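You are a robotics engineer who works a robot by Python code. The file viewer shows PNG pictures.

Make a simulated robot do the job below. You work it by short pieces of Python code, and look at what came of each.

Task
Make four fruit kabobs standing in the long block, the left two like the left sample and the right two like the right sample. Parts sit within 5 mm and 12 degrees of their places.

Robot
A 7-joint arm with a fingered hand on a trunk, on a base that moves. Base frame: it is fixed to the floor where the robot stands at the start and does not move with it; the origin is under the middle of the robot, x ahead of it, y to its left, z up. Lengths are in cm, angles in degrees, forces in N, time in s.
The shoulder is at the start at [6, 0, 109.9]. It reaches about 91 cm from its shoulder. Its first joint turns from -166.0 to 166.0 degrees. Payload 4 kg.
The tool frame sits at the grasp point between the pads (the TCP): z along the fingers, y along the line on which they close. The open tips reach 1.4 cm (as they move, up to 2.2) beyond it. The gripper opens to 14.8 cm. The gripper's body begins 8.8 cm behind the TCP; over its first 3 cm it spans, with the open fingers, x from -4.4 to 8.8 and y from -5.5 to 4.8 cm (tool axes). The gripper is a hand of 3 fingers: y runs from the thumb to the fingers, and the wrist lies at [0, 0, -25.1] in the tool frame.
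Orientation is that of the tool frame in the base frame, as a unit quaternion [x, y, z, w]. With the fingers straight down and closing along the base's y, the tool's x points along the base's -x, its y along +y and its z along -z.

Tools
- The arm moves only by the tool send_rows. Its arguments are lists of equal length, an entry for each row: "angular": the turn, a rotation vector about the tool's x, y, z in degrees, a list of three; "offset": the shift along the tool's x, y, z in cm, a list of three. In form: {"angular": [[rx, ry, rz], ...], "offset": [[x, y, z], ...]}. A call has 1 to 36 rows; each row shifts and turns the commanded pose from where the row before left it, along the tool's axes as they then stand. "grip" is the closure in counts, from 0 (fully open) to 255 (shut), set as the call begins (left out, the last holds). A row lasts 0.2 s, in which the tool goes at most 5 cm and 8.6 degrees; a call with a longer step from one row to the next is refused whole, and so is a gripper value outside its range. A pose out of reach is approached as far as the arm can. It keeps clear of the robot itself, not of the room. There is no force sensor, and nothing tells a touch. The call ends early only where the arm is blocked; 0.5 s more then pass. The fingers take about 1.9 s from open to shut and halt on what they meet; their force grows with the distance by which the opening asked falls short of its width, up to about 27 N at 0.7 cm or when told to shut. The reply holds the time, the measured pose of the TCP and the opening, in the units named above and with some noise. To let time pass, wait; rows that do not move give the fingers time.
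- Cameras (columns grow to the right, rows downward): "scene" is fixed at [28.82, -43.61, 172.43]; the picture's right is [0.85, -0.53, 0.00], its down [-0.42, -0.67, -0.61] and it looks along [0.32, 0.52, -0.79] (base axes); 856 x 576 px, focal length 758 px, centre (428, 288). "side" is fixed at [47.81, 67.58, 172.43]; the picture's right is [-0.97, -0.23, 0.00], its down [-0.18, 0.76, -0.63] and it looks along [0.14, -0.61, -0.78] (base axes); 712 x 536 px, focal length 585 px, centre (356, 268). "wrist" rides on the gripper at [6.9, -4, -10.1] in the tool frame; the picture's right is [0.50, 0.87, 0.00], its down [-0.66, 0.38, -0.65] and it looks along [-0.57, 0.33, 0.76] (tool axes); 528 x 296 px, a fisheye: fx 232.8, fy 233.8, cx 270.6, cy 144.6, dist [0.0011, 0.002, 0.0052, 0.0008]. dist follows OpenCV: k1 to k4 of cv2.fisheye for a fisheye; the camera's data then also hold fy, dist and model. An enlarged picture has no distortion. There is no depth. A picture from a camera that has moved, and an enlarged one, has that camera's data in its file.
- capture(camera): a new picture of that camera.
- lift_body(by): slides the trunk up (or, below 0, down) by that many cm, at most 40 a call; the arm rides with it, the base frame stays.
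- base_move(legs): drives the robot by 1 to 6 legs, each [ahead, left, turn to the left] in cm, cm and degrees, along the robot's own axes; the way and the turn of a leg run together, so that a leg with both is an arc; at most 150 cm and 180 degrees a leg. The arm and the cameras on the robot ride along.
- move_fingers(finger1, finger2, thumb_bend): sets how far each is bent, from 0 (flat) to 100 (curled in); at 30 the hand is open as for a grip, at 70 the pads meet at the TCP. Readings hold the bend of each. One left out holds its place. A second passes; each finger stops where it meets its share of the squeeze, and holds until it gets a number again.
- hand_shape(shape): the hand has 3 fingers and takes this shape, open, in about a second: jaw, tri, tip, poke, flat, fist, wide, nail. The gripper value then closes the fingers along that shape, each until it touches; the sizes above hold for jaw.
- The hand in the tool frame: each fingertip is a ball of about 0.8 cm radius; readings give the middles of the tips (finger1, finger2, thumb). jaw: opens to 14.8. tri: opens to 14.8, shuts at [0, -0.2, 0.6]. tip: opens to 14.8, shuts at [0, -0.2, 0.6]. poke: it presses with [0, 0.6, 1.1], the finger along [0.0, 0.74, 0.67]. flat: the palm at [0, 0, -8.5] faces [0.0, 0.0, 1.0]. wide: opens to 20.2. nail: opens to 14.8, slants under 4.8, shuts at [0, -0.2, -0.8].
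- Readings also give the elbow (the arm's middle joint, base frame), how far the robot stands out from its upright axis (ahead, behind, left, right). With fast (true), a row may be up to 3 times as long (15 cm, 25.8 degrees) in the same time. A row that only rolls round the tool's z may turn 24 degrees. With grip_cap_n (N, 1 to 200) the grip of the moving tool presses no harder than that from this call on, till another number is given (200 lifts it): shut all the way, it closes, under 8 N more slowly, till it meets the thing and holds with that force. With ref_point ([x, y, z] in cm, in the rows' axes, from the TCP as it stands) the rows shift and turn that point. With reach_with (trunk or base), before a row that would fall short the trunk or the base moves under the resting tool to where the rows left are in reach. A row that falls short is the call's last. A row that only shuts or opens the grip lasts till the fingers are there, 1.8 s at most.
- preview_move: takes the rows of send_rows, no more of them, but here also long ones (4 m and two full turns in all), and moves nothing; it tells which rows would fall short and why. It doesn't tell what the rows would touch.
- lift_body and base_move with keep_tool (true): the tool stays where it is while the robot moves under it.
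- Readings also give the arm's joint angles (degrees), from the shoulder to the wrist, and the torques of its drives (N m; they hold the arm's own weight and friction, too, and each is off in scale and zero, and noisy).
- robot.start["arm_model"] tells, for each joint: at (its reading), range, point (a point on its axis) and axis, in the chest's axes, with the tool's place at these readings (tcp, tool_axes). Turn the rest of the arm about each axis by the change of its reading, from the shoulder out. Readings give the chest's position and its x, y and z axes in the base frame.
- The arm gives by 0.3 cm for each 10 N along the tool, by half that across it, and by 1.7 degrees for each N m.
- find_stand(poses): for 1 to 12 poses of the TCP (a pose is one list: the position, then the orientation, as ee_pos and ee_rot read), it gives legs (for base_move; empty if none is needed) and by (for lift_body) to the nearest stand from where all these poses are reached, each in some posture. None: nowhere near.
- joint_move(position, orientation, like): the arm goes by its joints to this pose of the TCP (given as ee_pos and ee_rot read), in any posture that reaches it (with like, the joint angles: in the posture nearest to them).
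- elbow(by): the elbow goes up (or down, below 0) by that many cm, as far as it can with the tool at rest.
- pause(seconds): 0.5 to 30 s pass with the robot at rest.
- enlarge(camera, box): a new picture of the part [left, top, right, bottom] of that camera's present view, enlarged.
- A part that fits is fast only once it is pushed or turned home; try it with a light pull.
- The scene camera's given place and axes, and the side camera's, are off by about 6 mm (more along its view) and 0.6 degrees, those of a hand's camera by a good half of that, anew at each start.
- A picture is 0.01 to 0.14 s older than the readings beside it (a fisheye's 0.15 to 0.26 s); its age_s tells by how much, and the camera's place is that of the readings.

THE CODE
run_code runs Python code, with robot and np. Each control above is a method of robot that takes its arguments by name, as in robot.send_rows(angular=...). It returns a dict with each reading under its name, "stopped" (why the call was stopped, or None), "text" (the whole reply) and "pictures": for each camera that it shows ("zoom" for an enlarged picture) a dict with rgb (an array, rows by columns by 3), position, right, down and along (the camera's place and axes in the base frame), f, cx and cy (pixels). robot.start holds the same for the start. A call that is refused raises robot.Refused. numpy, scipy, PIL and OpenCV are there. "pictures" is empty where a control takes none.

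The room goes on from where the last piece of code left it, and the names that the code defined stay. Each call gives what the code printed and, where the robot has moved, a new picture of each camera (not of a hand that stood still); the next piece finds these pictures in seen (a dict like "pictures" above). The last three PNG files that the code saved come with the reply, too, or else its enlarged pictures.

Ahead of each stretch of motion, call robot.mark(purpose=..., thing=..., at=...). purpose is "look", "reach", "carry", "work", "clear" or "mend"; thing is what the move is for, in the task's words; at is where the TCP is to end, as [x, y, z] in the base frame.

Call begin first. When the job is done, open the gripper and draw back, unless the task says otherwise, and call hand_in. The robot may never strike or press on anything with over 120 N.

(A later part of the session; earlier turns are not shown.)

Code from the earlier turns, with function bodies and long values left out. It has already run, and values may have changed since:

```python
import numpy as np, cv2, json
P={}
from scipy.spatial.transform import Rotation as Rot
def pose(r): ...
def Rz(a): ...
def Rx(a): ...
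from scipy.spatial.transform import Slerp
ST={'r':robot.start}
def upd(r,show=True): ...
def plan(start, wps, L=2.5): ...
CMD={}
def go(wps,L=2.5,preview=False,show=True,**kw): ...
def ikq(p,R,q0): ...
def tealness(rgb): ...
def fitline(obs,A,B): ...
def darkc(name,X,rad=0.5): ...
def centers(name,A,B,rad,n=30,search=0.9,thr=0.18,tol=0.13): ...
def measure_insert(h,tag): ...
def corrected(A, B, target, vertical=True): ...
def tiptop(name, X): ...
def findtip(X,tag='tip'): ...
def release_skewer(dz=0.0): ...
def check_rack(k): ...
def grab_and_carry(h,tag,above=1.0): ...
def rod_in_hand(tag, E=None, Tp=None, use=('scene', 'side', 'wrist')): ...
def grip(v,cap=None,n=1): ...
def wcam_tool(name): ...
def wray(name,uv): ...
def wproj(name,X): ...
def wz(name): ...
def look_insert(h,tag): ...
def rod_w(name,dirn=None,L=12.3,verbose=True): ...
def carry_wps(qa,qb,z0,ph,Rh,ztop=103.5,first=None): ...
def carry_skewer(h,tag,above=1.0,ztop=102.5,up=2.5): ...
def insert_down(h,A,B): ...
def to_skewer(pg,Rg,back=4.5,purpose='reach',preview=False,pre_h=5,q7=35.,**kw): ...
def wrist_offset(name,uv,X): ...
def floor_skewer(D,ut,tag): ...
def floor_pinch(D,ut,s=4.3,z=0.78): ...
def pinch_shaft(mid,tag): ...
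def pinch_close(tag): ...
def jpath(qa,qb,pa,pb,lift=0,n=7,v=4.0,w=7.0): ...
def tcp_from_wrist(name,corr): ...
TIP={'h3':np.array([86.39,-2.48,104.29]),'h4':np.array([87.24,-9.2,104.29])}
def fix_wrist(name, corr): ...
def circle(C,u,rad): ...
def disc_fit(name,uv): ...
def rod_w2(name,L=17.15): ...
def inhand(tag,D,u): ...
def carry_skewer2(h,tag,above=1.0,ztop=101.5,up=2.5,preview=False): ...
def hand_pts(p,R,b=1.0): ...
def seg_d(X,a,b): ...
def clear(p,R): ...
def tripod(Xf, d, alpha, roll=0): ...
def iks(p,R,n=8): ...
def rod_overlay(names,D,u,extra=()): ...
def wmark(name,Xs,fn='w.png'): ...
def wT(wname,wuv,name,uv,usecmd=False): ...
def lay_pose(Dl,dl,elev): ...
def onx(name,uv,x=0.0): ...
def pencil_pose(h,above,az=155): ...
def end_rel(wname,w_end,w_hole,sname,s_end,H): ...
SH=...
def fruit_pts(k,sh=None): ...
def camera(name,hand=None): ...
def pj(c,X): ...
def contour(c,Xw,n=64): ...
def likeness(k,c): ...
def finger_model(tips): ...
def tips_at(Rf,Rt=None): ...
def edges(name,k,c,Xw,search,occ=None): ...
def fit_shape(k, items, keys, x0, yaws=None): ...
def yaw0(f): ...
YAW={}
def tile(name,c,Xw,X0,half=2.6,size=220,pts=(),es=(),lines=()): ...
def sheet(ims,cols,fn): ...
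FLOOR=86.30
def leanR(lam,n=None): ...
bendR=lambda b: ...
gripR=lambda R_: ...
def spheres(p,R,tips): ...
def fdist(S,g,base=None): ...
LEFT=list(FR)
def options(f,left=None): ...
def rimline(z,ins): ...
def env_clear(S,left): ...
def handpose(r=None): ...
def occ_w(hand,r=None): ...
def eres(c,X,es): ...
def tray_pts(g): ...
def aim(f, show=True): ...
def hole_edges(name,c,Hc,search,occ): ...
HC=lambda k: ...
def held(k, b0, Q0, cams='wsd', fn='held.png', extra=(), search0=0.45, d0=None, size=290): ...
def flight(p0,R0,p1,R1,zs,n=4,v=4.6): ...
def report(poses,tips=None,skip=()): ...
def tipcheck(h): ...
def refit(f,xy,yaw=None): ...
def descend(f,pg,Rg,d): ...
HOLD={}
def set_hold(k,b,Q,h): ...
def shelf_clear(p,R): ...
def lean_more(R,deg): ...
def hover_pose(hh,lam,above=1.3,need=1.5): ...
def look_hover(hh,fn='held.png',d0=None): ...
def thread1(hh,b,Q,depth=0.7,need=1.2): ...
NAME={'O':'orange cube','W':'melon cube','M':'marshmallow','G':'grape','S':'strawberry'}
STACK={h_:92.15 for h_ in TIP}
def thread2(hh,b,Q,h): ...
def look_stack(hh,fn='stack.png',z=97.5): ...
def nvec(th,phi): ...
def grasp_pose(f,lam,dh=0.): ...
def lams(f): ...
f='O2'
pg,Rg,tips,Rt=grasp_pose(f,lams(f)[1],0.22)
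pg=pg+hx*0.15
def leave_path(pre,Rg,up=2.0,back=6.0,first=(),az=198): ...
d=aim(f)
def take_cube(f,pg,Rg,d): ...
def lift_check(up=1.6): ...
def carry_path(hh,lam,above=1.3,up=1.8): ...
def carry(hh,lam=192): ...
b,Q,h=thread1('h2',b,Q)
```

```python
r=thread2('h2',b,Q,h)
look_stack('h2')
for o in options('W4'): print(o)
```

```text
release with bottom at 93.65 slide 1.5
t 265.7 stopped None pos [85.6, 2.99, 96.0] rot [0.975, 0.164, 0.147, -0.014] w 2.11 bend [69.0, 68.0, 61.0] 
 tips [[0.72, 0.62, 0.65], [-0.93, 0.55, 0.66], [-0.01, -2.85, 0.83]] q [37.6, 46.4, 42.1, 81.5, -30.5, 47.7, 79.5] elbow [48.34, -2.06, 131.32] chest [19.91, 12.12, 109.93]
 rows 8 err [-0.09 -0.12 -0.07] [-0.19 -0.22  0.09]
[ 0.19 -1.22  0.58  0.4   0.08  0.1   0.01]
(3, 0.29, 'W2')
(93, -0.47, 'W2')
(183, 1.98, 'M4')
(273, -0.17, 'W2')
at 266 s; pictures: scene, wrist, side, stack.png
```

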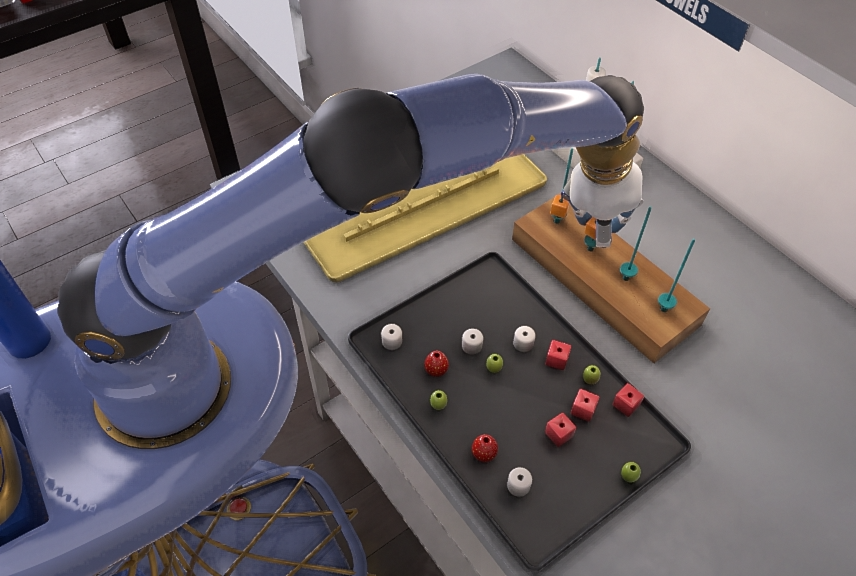

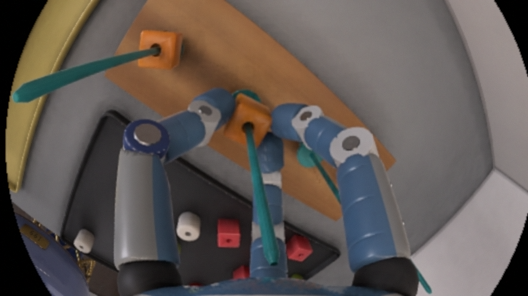

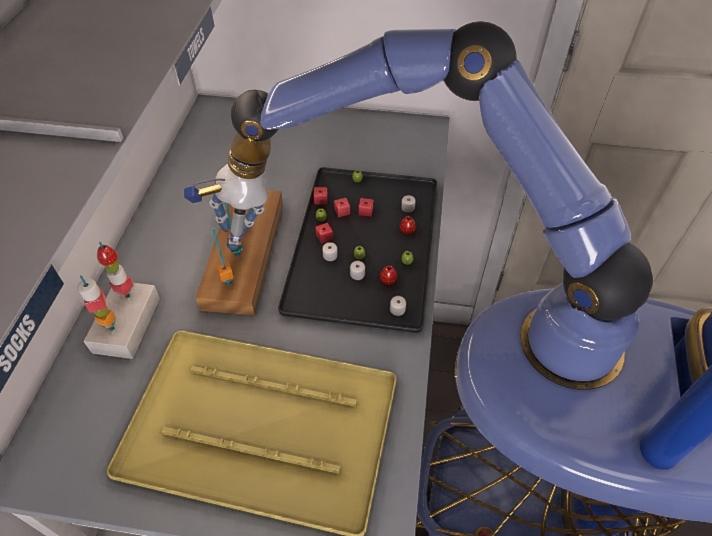

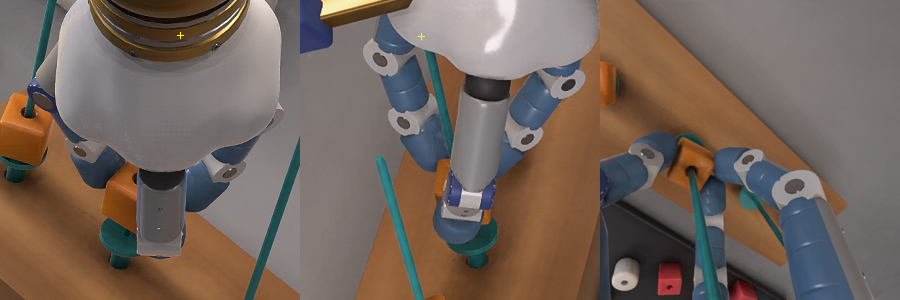

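```python
f='W4';pg,Rg,tips,Rt=grasp_pose(f,183);tb=70-(Rt-0.8)/0.185;print(pg,Rt,tb)
pre=pg+[0,0,3]
robot.mark(purpose='clear',thing='orange cube',at=CMD['pose'][0].tolist())
r=upd(robot.move_fingers(finger1=67.5,finger2=67.5,thumb_bend=float(tb)))
pc,Rc=CMD['pose'];yh=Rc[:,1].copy();yh[2]=0;yh/=np.linalg.norm(yh)
wps=leave_path(pre,Rg,first=[(pc+yh*0.55,Rc,0.5)]);poses=plan(CMD['pose'],wps,2.2);report(poses,tips);print(len(poses))
look_stack('h2',z=95)
```

```text
[ 65.42729027 -16.79121766  88.42675702] 3.93875 53.03378378378378
t 266.9 stopped None pos [85.6, 3.0, 96.04] rot [0.975, 0.164, 0.147, -0.014] w 3.13 bend [67.0, 67.0, 54.0] 
 tips [[1.19, 0.71, 0.71], [-1.23, 0.68, 0.53], [0.08, -3.79, 0.55]] q [37.6, 46.4, 42.2, 81.5, -30.5, 47.7, 79.5] elbow [48.0, -1.97, 131.0] chest [19.91, 12.13, 109.93]
{'h3': 1.4, 'h4': 7.1, 'h2': 0.5, 'h1': 1.9, 'shelf': 7.2, 'fruit': 1.0}
12
at 267 s; pictures: scene, wrist, side, stack.png
```

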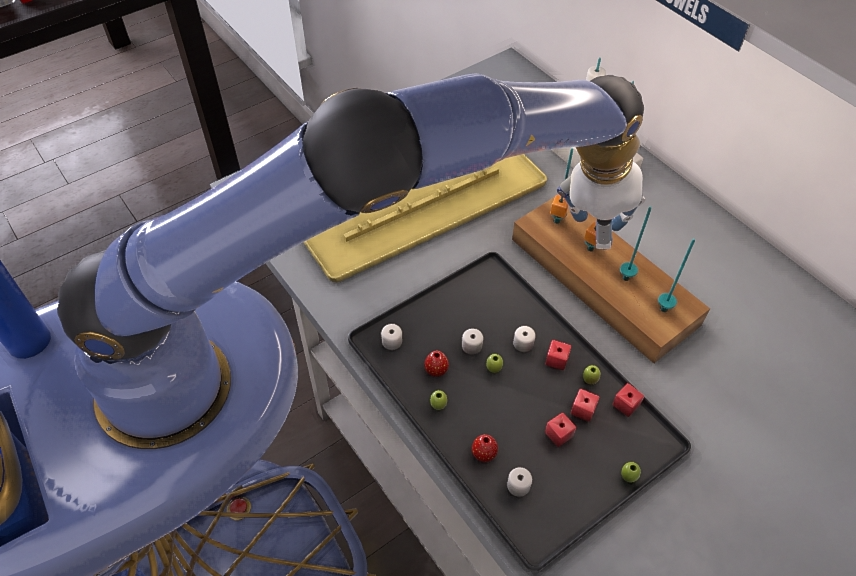

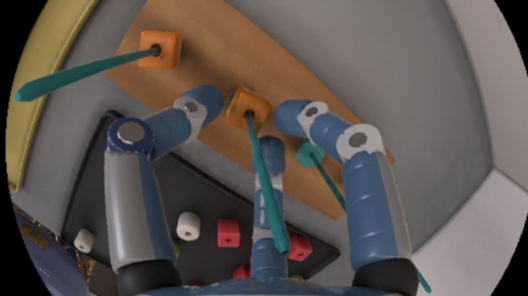

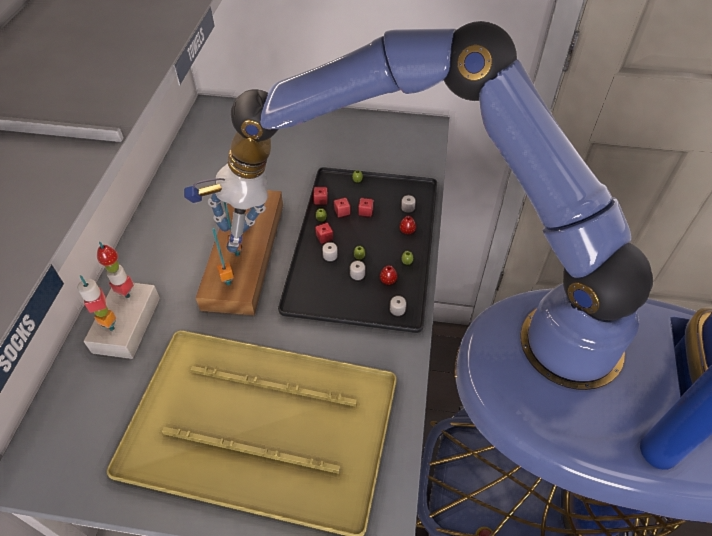

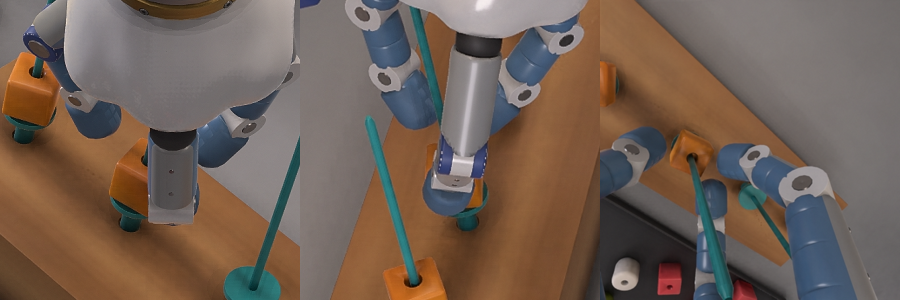

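```python
STACK['h2']+=2.15
wps=leave_path(pre,Rg);poses=plan(CMD['pose'],wps,2.2);report(poses,tips)
robot.mark(purpose='reach',thing='melon cube',at=pg.tolist())
r=go(wps,L=2.2)
d=aim(f)
```

```text
{'h3': 2.0, 'h4': 7.5, 'h2': 0.7, 'h1': 2.4, 'shelf': 7.4, 'fruit': 1.0}
t 269.6 stopped None pos [65.51, -16.87, 91.48] rot [0.99, 0.028, 0.141, -0.005] w 3.26 bend [67.0, 67.0, 53.0] 
 tips [[1.23, 0.74, 0.58], [-1.23, 0.68, 0.53], [-0.01, -3.87, 0.58]] q [74.7, 36.7, 42.2, 108.9, -23.6, 32.3, 64.6] elbow [34.24, -8.52, 135.38] chest [19.89, 12.12, 109.96]
 rows 11 err [ 0.08 -0.08  0.05] [ 0.13 -0.21  0.26]
hand error [ 0.15 -0.02 -0.04] reading [ 0.08 -0.08  0.05] [('W4', 58), ('M4', 37), ('W2', 64), ('W3', 42), ('S2', 17), ('G4', 21)] mad 0.005
at 270 s; pictures: scene, wrist, side, aim.png
```

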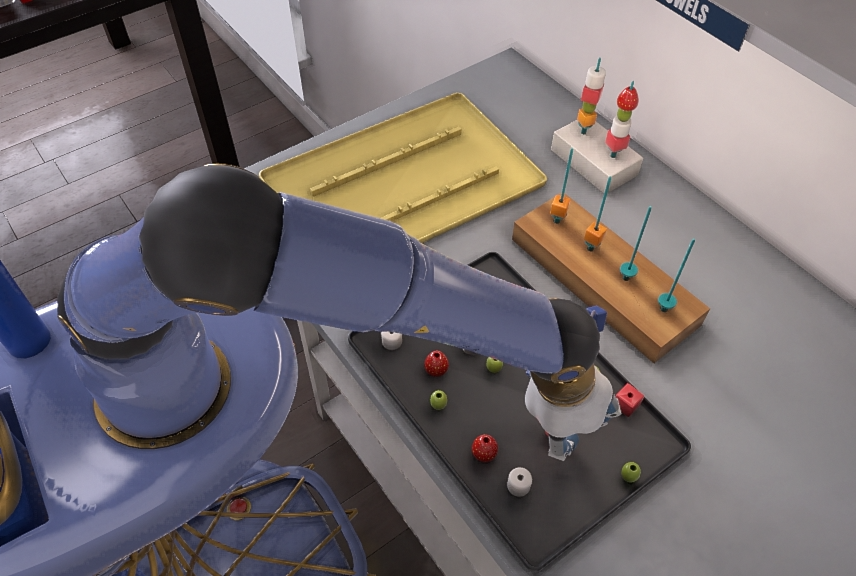

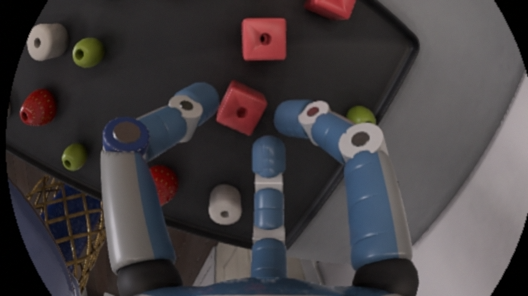

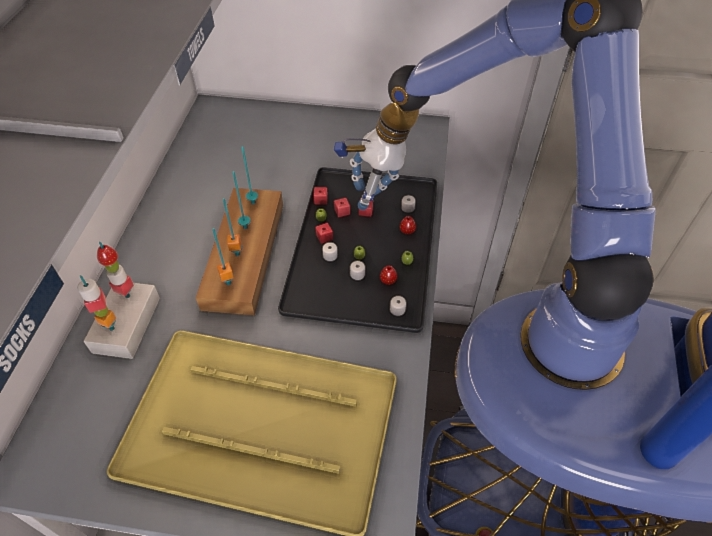

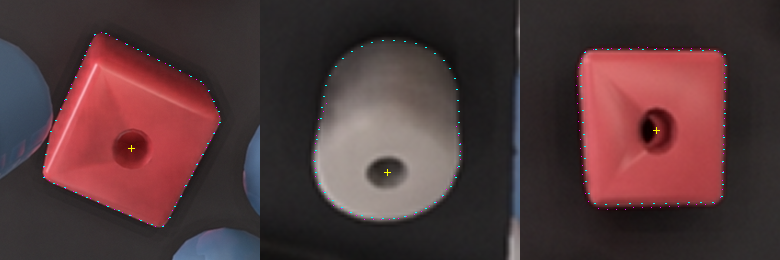

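```python
b,Q,h=take_cube(f,pg,Rg,d)
```

```text
t 270.9 stopped None pos [65.27, -16.81, 88.61] rot [0.99, 0.028, 0.141, -0.005] w 3.26 bend [67.0, 67.0, 53.0] 
 tips [[1.23, 0.74, 0.58], [-1.23, 0.68, 0.53], [-0.01, -3.87, 0.58]] q [73.0, 39.6, 39.5, 110.0, -26.6, 28.3, 66.3] elbow [35.11, -9.71, 133.8] chest [19.9, 12.12, 109.97]
 rows 5 err [-0.   -0.04  0.14] [ 0.13 -0.21  0.26]
[-0.22, -12.54, 2.19, -4.12, 0.12, -0.31, -0.04]
t 272.1 stopped None pos [65.26, -16.8, 88.64] rot [0.99, 0.028, 0.141, -0.005] w 2.6 bend [67.0, 67.0, 59.0] 
 tips [[1.21, 0.77, 0.63], [-1.21, 0.79, 0.61], [0.0, -3.23, 0.78]] q [73.0, 39.5, 39.5, 110.0, -26.5, 28.3, 66.3] elbow [35.3, -9.83, 134.19] chest [19.9, 12.12, 109.96]
t 273.0 stopped None pos [65.25, -16.81, 88.64] rot [0.99, 0.028, 0.141, -0.005] w 2.53 bend [67.0, 67.0, 59.0] 
 tips [[1.11, 0.64, 0.62], [-1.26, 0.74, 0.57], [0.0, -3.23, 0.78]] q [73.0, 39.5, 39.5, 110.0, -26.5, 28.3, 66.2] elbow [35.3, -9.83, 134.19] chest [19.9, 12.12, 109.96]
[0.1, -12.55, 2.24, -3.89, 0.09, -0.16, -0.05]
held: bottom [ 65.58 -15.61  86.21] tilt [-0.6 -1.1] shift [ 0.04 -0.06 -0.09] hand err [ 0.12 -0.09  0.01] n [44, 0, 17] [24, 0, 1] mad 0.006
in tool: bottom [-0.38 -1.23  2.26] axis [ 0.267  0.018 -0.964] lean 15.5
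at 273 s; pictures: scene, wrist, side, held.png
```

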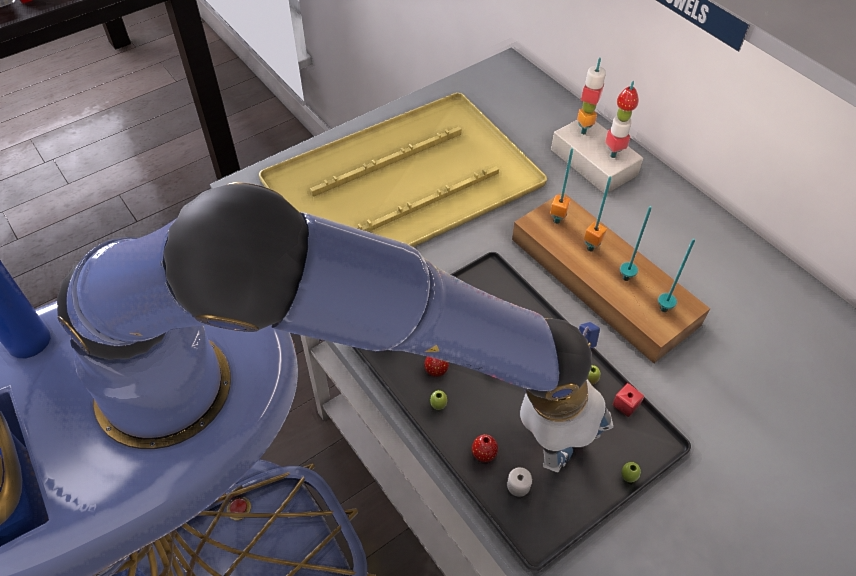

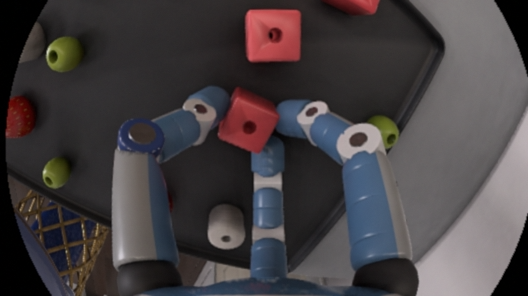

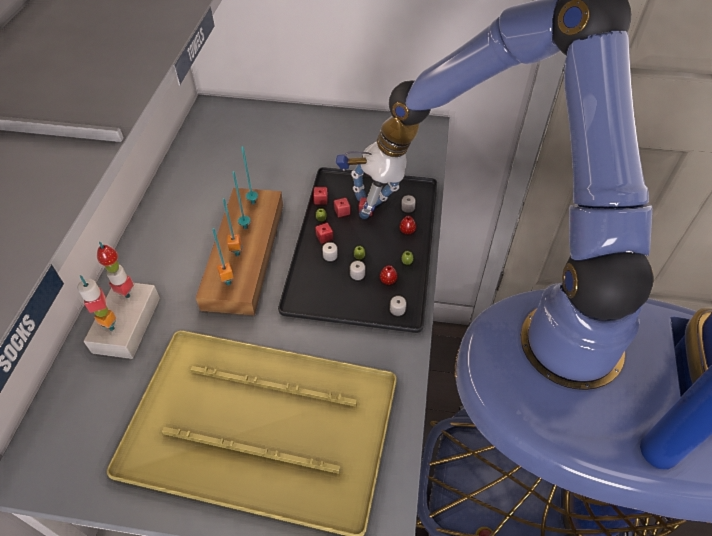

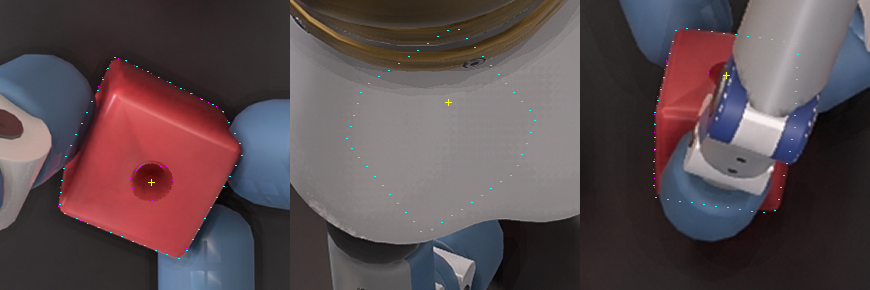

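```python
LEFT.remove(f)
ok=lift_check()
if ok:
    wps,ph,Rh=carry_path('h4',192);go(wps,L=2.5,preview=True)
```

```text
t 273.8 stopped None pos [65.26, -16.81, 90.25] rot [0.99, 0.027, 0.141, -0.004] w 2.53 bend [67.0, 67.0, 59.0] 
 tips [[1.11, 0.64, 0.62], [-1.26, 0.54, 0.55], [0.0, -3.23, 0.78]] q [74.3, 37.8, 41.1, 109.7, -25.0, 30.3, 65.3] elbow [34.38, -9.16, 134.73] chest [19.89, 12.12, 109.96]
 rows 3 err [-0.01 -0.04  0.18] [ 0.03 -0.21  0.13]
held: bottom [ 65.5  -15.47  87.92] tilt [-0.5 -0.6] shift [0.03 0.06 0.13] hand err [0.04 0.05 0.16] n [43, 0, 23] [24, 0, 0] mad 0.007
in tool: bottom [-0.39 -1.23  2.28] axis [ 0.268  0.01  -0.963] lean 15.5
slip 0.03 0.5
11 rows: every row is in reach
fingertips at the last pose, as now bent (base frame): [[88.7, -10.8, 107.7], [86.5, -11.3, 107.1], [86.8, -7.3, 107.2]]
at 274 s; pictures: scene, wrist, side, lift.png
```

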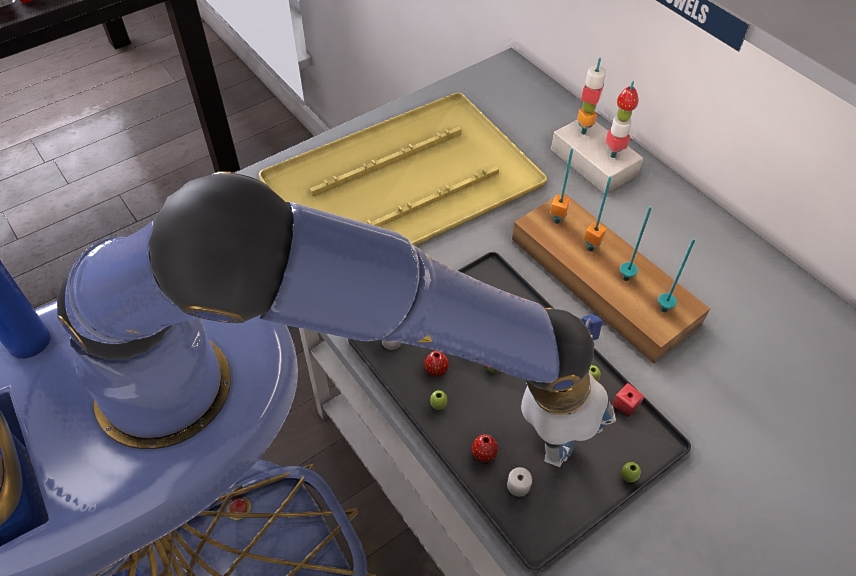

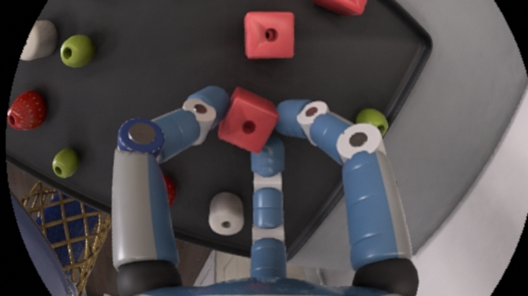

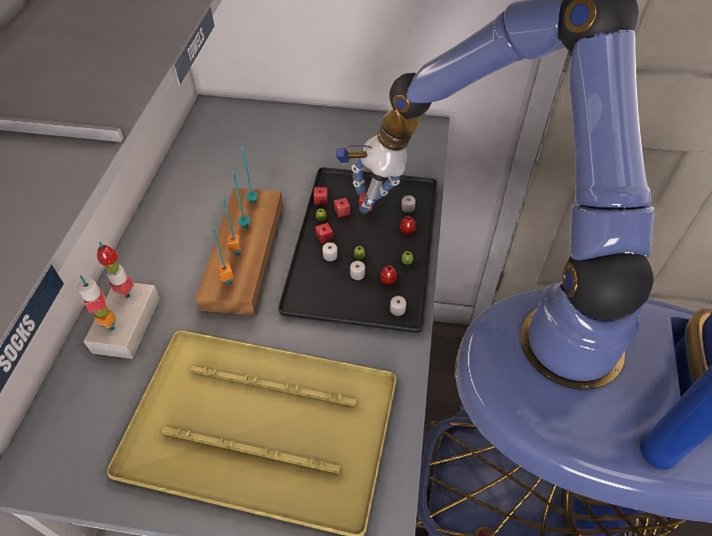

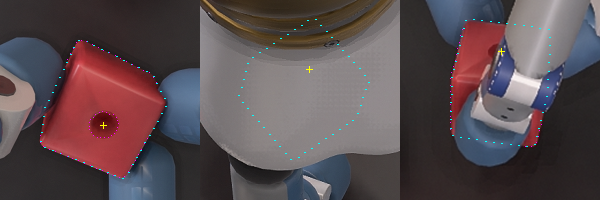

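```python
b,Q,h=carry('h4',lam=192)
```

```text
{'h3': 4.5, 'h4': 2.4, 'h2': 10.5, 'h1': 16.4, 'shelf': 2.2, 'fruit': 2.6}
t 276.5 stopped None pos [87.18, -10.52, 108.05] rot [0.983, 0.122, 0.136, -0.013] w 2.53 bend [67.0, 67.0, 59.0] 
 tips [[1.11, 0.64, 0.62], [-1.26, 0.54, 0.55], [0.0, -3.23, 0.78]] q [39.9, 53.0, 44.9, 44.2, -28.2, 77.7, 64.9] elbow [49.1, -4.21, 127.82] chest [19.91, 12.12, 109.93]
 rows 11 err [-0.13 -0.09  0.14] [ 0.16 -0.13  0.06]
held: bottom [ 87.27  -9.26 105.76] tilt [0.6 1.1] shift [ 0.04 -0.04  0.16] hand err [0.11 0.04 0.33] n [39, 33, 21] [24, 24, 0] mad 0.014
offset from tip [ 0.03 -0.06  1.47]
in tool: bottom [-0.54 -1.15  2.42] axis [ 0.283 -0.007 -0.959] lean 16.4
at 276 s; pictures: scene, wrist, side, held.png
```

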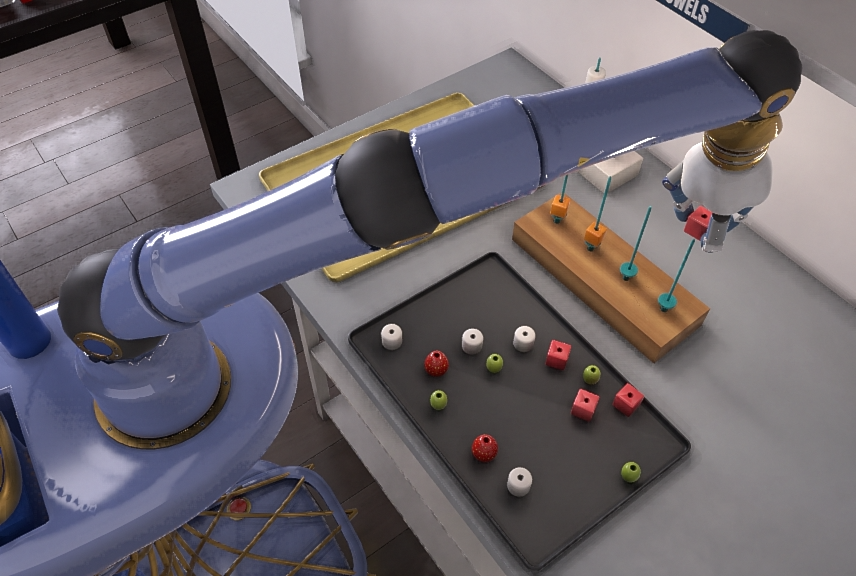

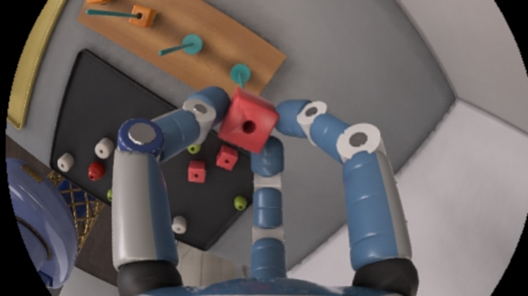

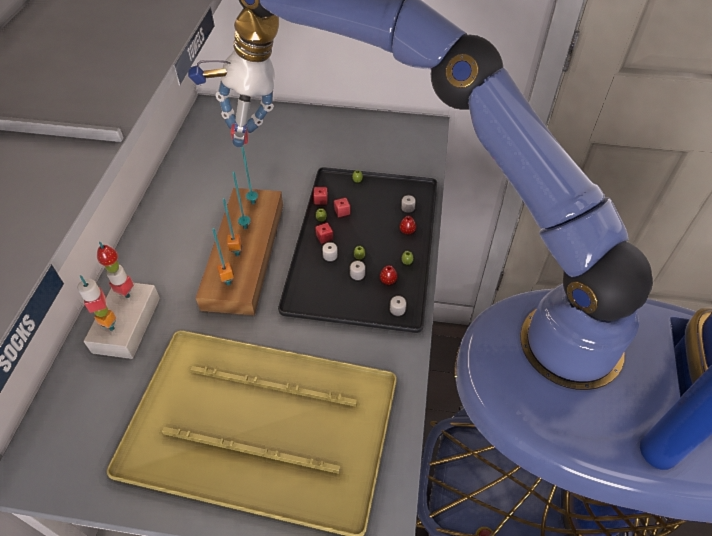

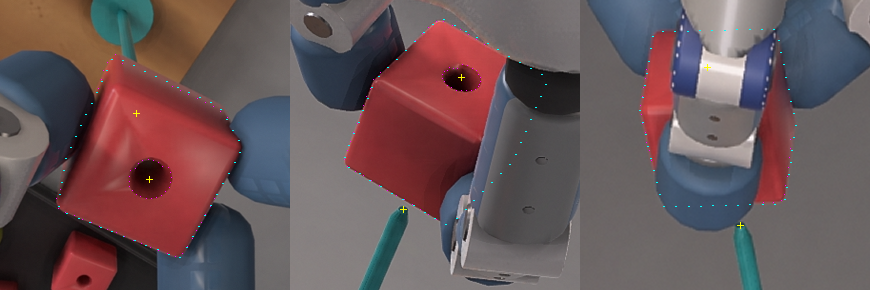

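```python
b,Q,h=thread1('h4',b,Q)
```

```text
extra lean 0.0 move [-0.03  0.06 -1.02]
t 277.7 stopped None pos [87.42, -10.71, 105.88] rot [0.982, 0.122, 0.141, -0.017] w 2.53 bend [67.0, 67.0, 59.0] 
 tips [[1.11, 0.64, 0.62], [-1.26, 0.54, 0.55], [0.0, -3.23, 0.78]] q [41.7, 53.1, 44.8, 48.9, -27.5, 73.2, 65.2] elbow [48.87, -5.18, 128.1] chest [19.91, 12.12, 109.92]
 rows 5 err [ 0.16 -0.3   0.16] [-0.38 -0.07  0.13]
[-0.51  0.13  0.19 -0.44  0.09 -0.01 -0.07]
held: bottom [ 87.27  -9.35 103.63] tilt [0.1 0.3] shift [ 0.14 -0.1   0.38] hand err [ 0.16 -0.07  0.47] n [38, 26, 19] [24, 24, 0] mad 0.013
offset from tip [ 0.03 -0.15 -0.66] slip in tool [-0.05  0.02  0.07]
at 278 s; pictures: scene, wrist, side, held.png
```

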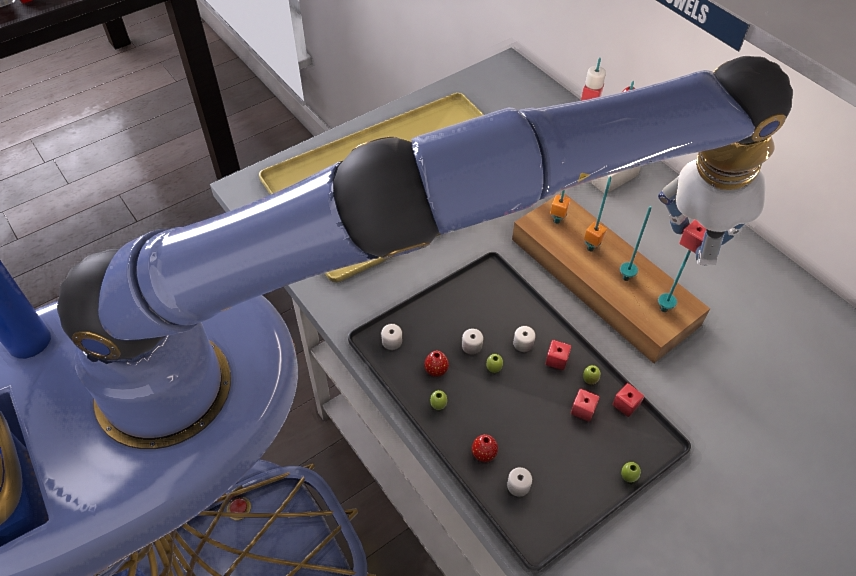

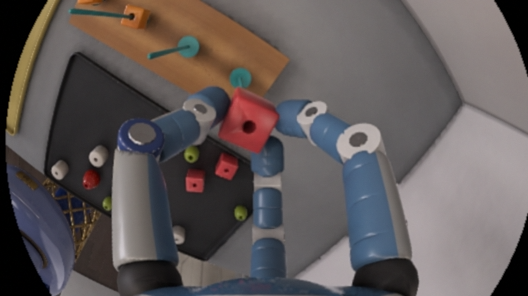

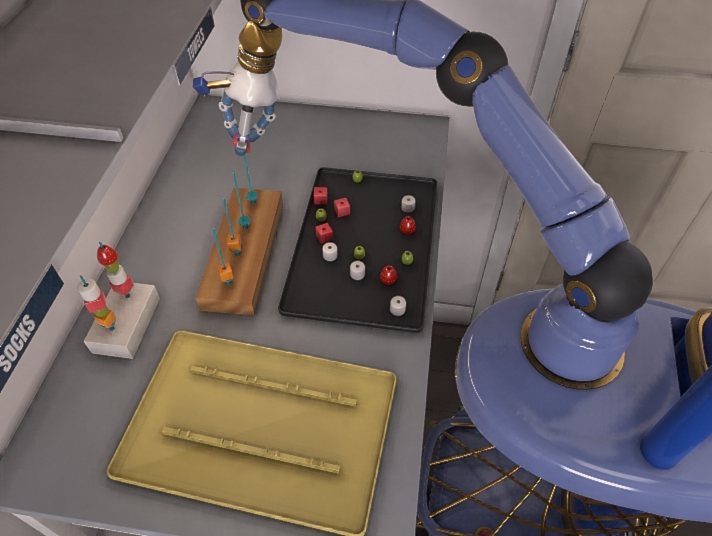

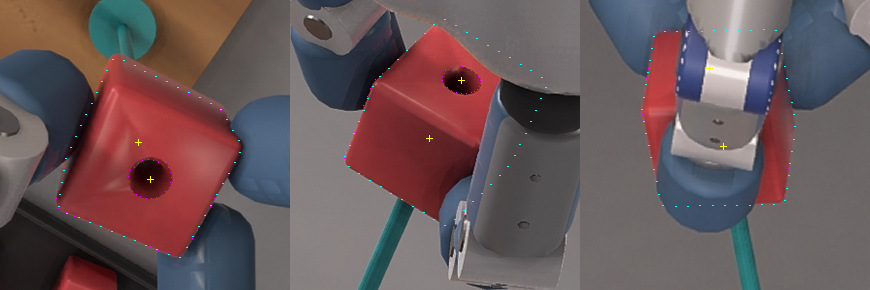

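```python
r=thread2('h4',b,Q,h)
f='W2';print(options(f))
pg,Rg,tips,Rt=grasp_pose(f,lams(f)[2]);tb=70-(Rt-0.8)/0.185;pre=pg+[0,0,3]
robot.mark(purpose='clear',thing='melon cube',at=CMD['pose'][0].tolist())
r=upd(robot.move_fingers(thumb_bend=float(tb)))
look_stack('h4',z=95)
```

```text
release with bottom at 93.78 slide 1.63
t 279.8 stopped None pos [87.4, -10.36, 96.0] rot [0.982, 0.122, 0.141, -0.017] w 2.53 bend [67.0, 67.0, 59.0] 
 tips [[1.11, 0.64, 0.62], [-1.26, 0.54, 0.55], [0.0, -3.23, 0.78]] q [44.1, 57.3, 43.4, 60.6, -30.5, 59.3, 67.7] elbow [49.09, -6.76, 125.57] chest [19.9, 12.12, 109.93]
 rows 8 err [ 0.17 -0.07  0.14] [-0.38 -0.07  0.13]
[ 0.51 -0.77  0.61  0.22  0.01  0.01  0.01]
[(32, 0.58, 'W1'), (122, 0.02, 'G3'), (212, 0.31, 'W3'), (302, -0.55, 'W3')]
t 280.9 stopped None pos [87.4, -10.36, 96.03] rot [0.982, 0.122, 0.141, -0.017] w 3.34 bend [67.0, 67.0, 53.0] 
 tips [[1.19, 0.65, 0.67], [-1.18, 0.73, 0.57], [-0.05, -4.04, 0.61]] q [44.2, 57.2, 43.4, 60.6, -30.5, 59.3, 67.7] elbow [49.09, -6.76, 125.57] chest [19.91, 12.12, 109.93]
at 281 s; pictures: scene, wrist, side, stack.png
```

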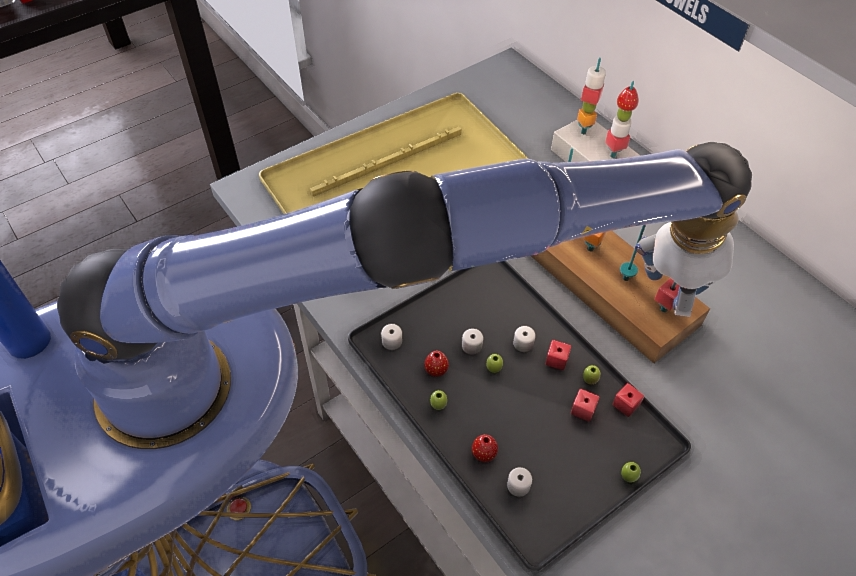

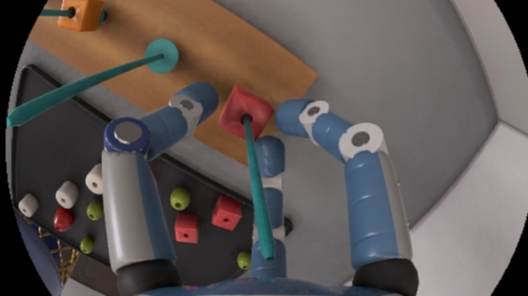

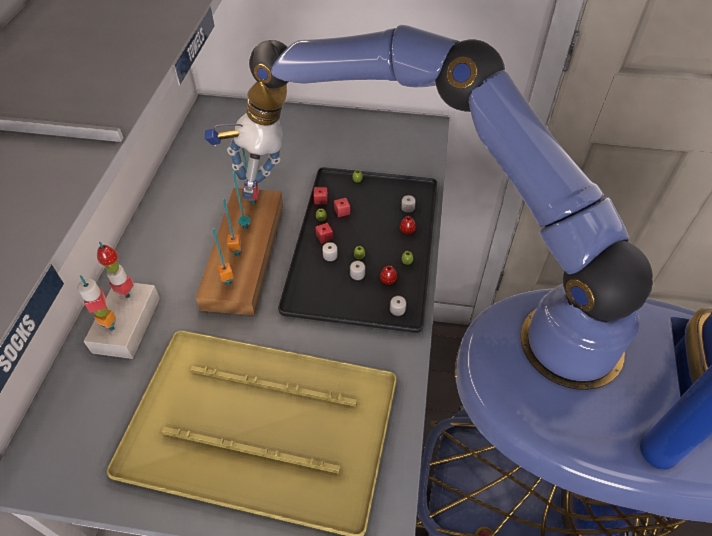

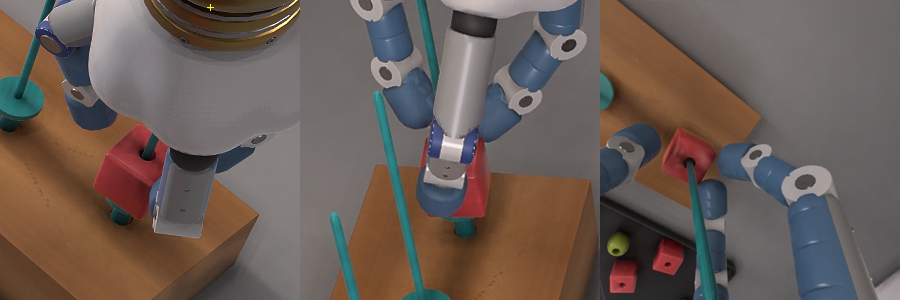

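```python
STACK['h4']+=2.57
for g in ['W1','W2','W3']: print(g,options(g))
pg,Rg,tips,Rt=grasp_pose(f,lams(f)[2]);S=spheres(pg,Rg,tips)
for g in ['W3','G3','W1']:
    dd=[fdist(S[i:i+1],g) for i in range(len(S))];i=int(np.argmin(dd));print(g,round(dd[i],2),i,S[i].round(2))
wps=leave_path(pre,Rg);poses=plan(CMD['pose'],wps,2.2);report(poses,tips);print(np.round([p for p,R in poses],1))
```

```text
W1 [(38, 0.35, 'M3'), (128, 1.69, 'M3'), (218, -0.13, 'M3'), (308, 1.12, 'rim')]
W2 [(32, 0.58, 'W1'), (122, 0.02, 'G3'), (212, 0.31, 'W3'), (302, -0.55, 'W3')]
W3 [(13, 0.34, 'rim'), (103, -0.78, 'W2'), (193, 0.43, 'rim'), (283, -0.36, 'rim')]
W3 0.31 3 [ 72.63 -15.58  89.35   1.01]
G3 2.62 0 [ 72.24 -15.43  88.15   0.88]
W1 3.82 34 [ 68.94 -12.1   87.85   0.88]
{'h3': 1.9, 'h4': 0.7, 'h2': 7.9, 'h1': 14.6, 'shelf': 7.2, 'fruit': 1.0}
[[ 86.7 -10.5  96. ]
 [ 85.3 -10.9  96.6]
 [ 83.  -11.7  97.2]
 [ 80.  -12.6  97.1]
 [ 76.3 -13.8  96.1]
 [ 72.9 -14.9  94.6]
 [ 71.2 -15.4  92.9]
 [ 70.9 -15.5  91.8]
 [ 70.9 -15.5  91.4]]
at 281 s; pictures: none, as the robot has not moved
```

```python
robot.mark(purpose='reach',thing='melon cube',at=pg.tolist())
r=go(wps,L=2.2)
d=aim(f)
```

```text
t 283.1 stopped None pos [71.02, -15.74, 91.4] rot [0.952, 0.27, 0.137, -0.038] w 3.21 bend [67.0, 67.0, 53.0] 
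 tips [[1.19, 0.65, 0.67], [-1.18, 0.73, 0.57], [0.0, -3.89, 0.58]] q [72.7, 49.4, 50.9, 93.5, -29.5, 46.9, 42.0] elbow [36.25, -12.93, 129.99] chest [19.9, 12.12, 109.92]
 rows 9 err [ 0.14 -0.2  -0.03] [ 0.11 -0.35 -0.2 ]
hand error [ 0.2  -0.18 -0.06] reading [ 0.14 -0.2  -0.03] [('W2', 55), ('M4', 0), ('W1', 39), ('W3', 33), ('G3', 64), ('G4', 23)] mad 0.005
at 283 s; pictures: scene, wrist, side, aim.png
```

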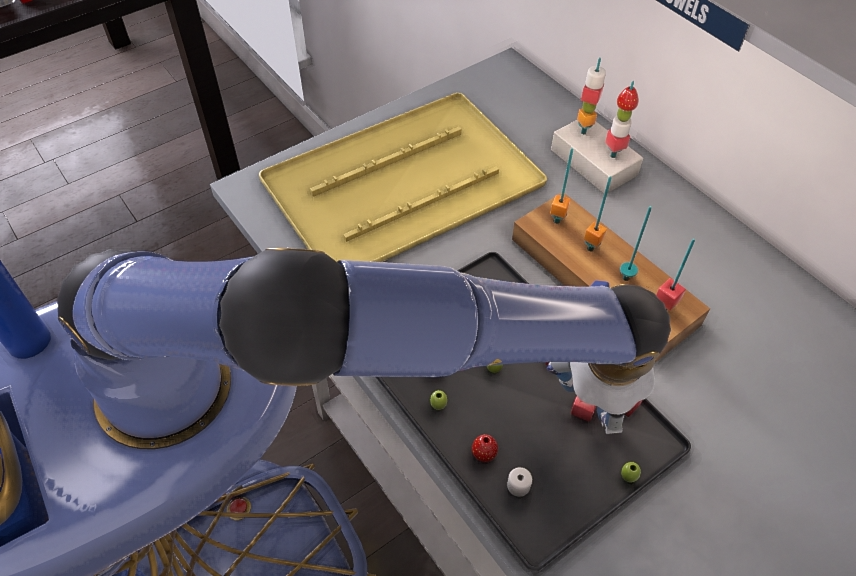

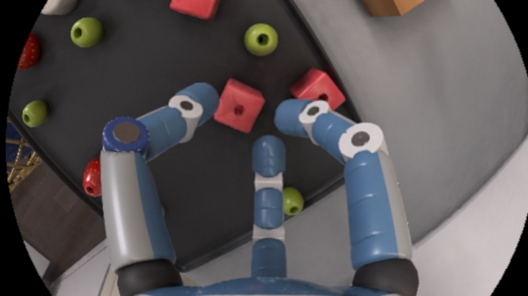

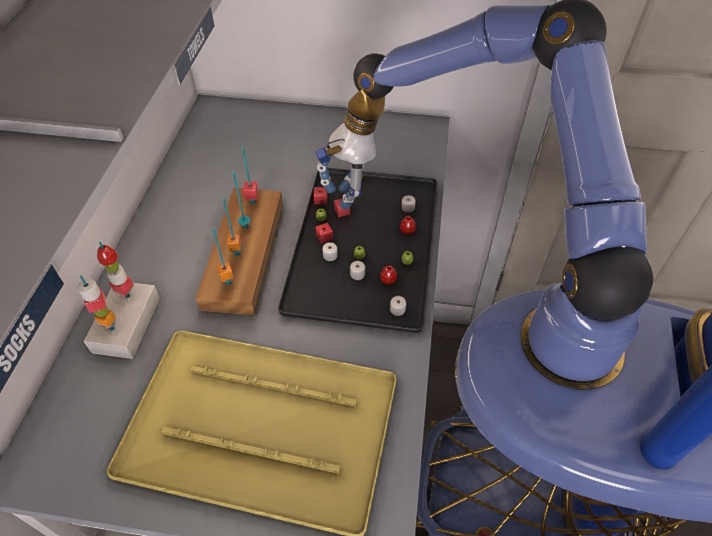

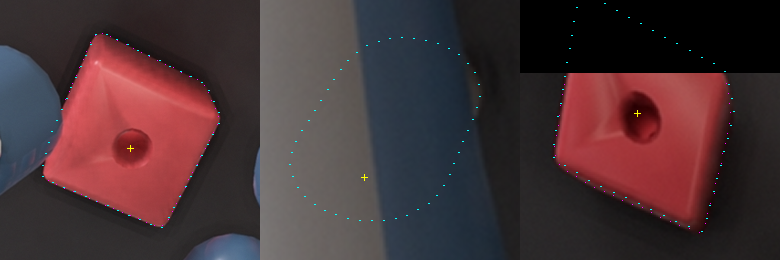

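```python
def dcorr(d):
    e=pose(ST['r'])[0]-CMD['pose'][0];return d-0.45*np.r_[e[:2],0]
b,Q,h=take_cube(f,pg,Rg,dcorr(d))
```

```text
t 284.3 stopped None pos [70.87, -15.58, 88.68] rot [0.952, 0.27, 0.137, -0.038] w 3.21 bend [67.0, 67.0, 53.0] 
 tips [[1.19, 0.65, 0.67], [-1.18, 0.73, 0.57], [0.0, -3.89, 0.58]] q [71.7, 51.4, 48.5, 94.8, -30.8, 43.4, 42.2] elbow [37.03, -13.47, 129.24] chest [19.9, 12.12, 109.92]
 rows 5 err [ 0.12 -0.13  0.2 ] [ 0.11 -0.35 -0.2 ]
[0.03, -15.0, 3.56, -3.8, 0.2, -0.25, 0.0]
t 285.6 stopped None pos [70.86, -15.59, 88.7] rot [0.952, 0.27, 0.137, -0.038] w 2.59 bend [67.0, 67.0, 59.0] 
 tips [[1.21, 0.73, 0.62], [-1.2, 0.81, 0.61], [-0.03, -3.15, 0.71]] q [71.7, 51.3, 48.5, 94.8, -30.8, 43.4, 42.2] elbow [37.03, -13.47, 129.24] chest [19.9, 12.12, 109.92]
t 286.5 stopped None pos [70.85, -15.6, 88.7] rot [0.952, 0.27, 0.136, -0.037] w 2.52 bend [68.0, 67.0, 59.0] 
 tips [[1.1, 0.73, 0.49], [-1.25, 0.65, 0.55], [-0.03, -3.15, 0.71]] q [71.7, 51.3, 48.5, 94.8, -30.8, 43.4, 42.2] elbow [37.03, -13.47, 129.24] chest [19.9, 12.12, 109.92]
[0.03, -14.62, 3.82, -4.03, 0.14, -0.17, -0.04]
held: bottom [ 70.39 -14.58  86.18] tilt [-0.7 -0.9] shift [-0.01 -0.18 -0.12] hand err [ 0.11 -0.24  0.02] n [44, 1, 26] [24, 0, 24] mad 0.008
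in tool: bottom [-0.47 -1.19  2.29] axis [ 0.259  0.007 -0.966] lean 15.0
at 286 s; pictures: scene, wrist, side, held.png
```

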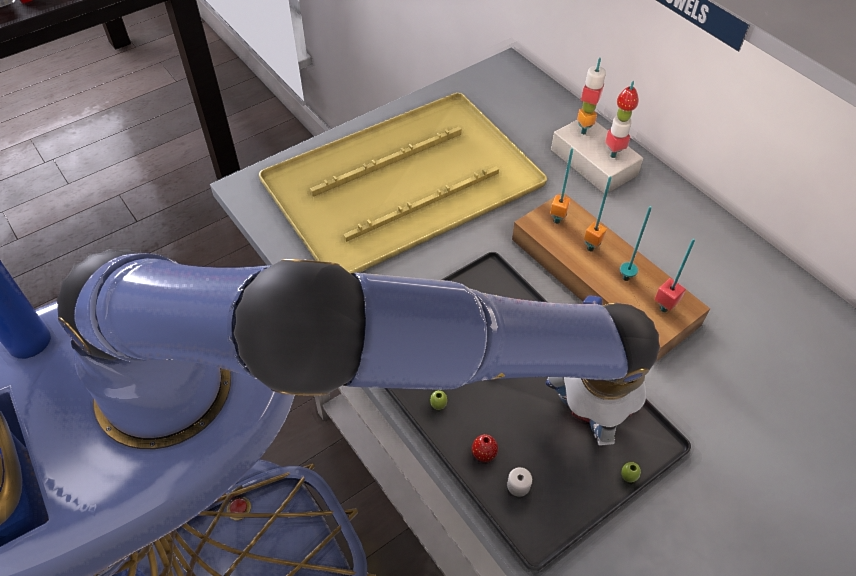

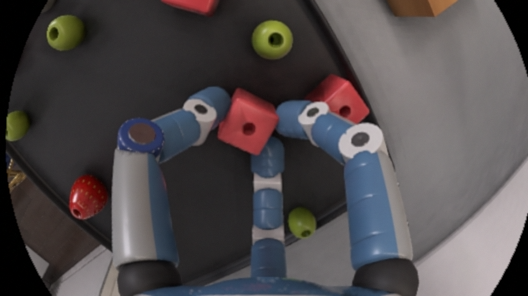

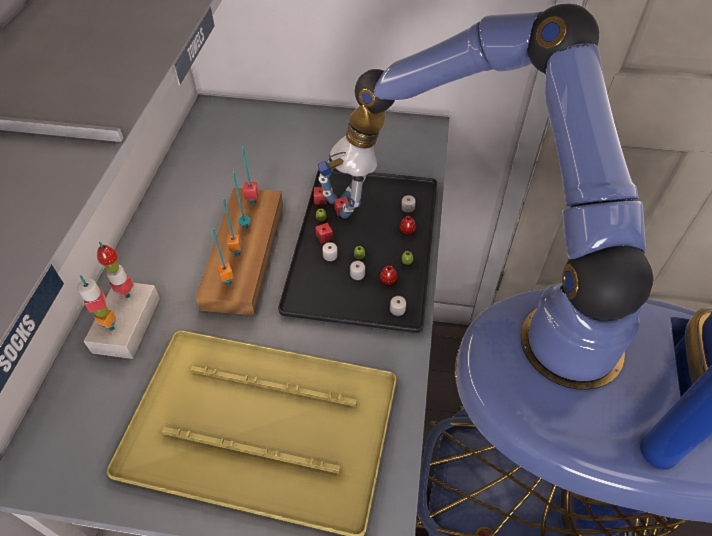

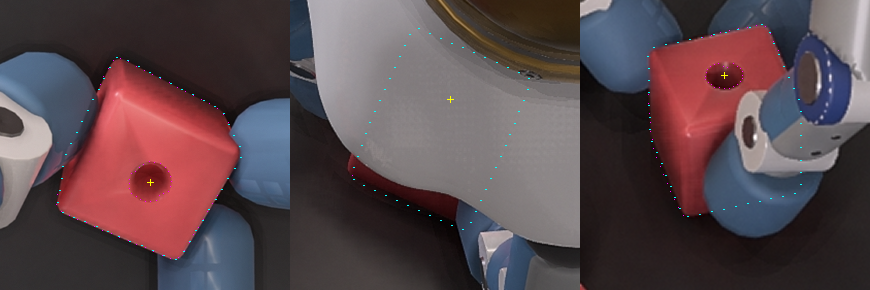

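```python
def carry(hh,lam=192,up=1.8):
    wps,ph,Rh=carry_path(hh,lam,up=up);poses=plan(CMD['pose'],wps,2.5);report(poses[1:],ST['r']['fingertips'])
    k=HOLD['k'];C=np.array([p+R@(HOLD['b']+HOLD['Q'][:,2]*SH[k]['h']/2) for p,R in poses]);C=np.concatenate([np.linspace(C[i],C[i+1],5) for i in range(len(C)-1)])
    cl={x:round(float(seg_d(C,P[x],np.array(TIP[x])).min()-1.8),1) for x in TIP};print('piece clear',cl)
    assert min(shelf_clear(*x) for x in poses)>1.2 and min(cl.values())>0.4
    robot.mark(purpose='carry',thing=NAME[k],at=ph.tolist());r=go(wps,L=2.5)
    bo=HOLD['b'].copy();b,Q,h,_=look_hover(hh);print('offset from tip',(b-TIP[hh]).round(2));set_hold(k,b,Q,h);print('slip',(HOLD['b']-bo).round(2));HOLD['d']=h[0]-CMD['pose'][0];return b,Q,h
LEFT.remove(f)
b,Q,h=carry('h3',up=3.2)
```

```text
{'h3': 2.4, 'h4': 4.0, 'h2': 4.6, 'h1': 10.5, 'shelf': 2.1, 'fruit': 1.1}
piece clear {'h3': 0.8, 'h4': 4.6, 'h2': 5.5, 'h1': 12.1}
t 289.1 stopped None pos [86.59, -3.7, 107.8] rot [0.984, 0.12, 0.131, -0.012] w 2.51 bend [68.0, 67.0, 59.0] 
 tips [[1.1, 0.73, 0.49], [-1.2, 0.57, 0.58], [-0.03, -3.15, 0.71]] q [39.3, 46.4, 45.7, 58.5, -27.5, 71.1, 73.9] elbow [47.98, -2.45, 131.18] chest [19.91, 12.12, 109.98]
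 rows 11 err [ 0.06 -0.05 -0.13] [-0.01 -0.1   0.29]
held: bottom [ 86.47  -2.58 105.57] tilt [-0.3  0.7] shift [ 0.07 -0.09 -0.02] hand err [ 0.11 -0.05  0.07] n [31, 27, 14] [24, 10, 0] mad 0.018
offset from tip [ 0.08 -0.1   1.28]
in tool: bottom [-0.54 -1.15  2.36] axis [ 0.257 -0.006 -0.966] lean 14.9
slip [-0.07  0.04  0.07]
at 289 s; pictures: scene, wrist, side, held.png
```

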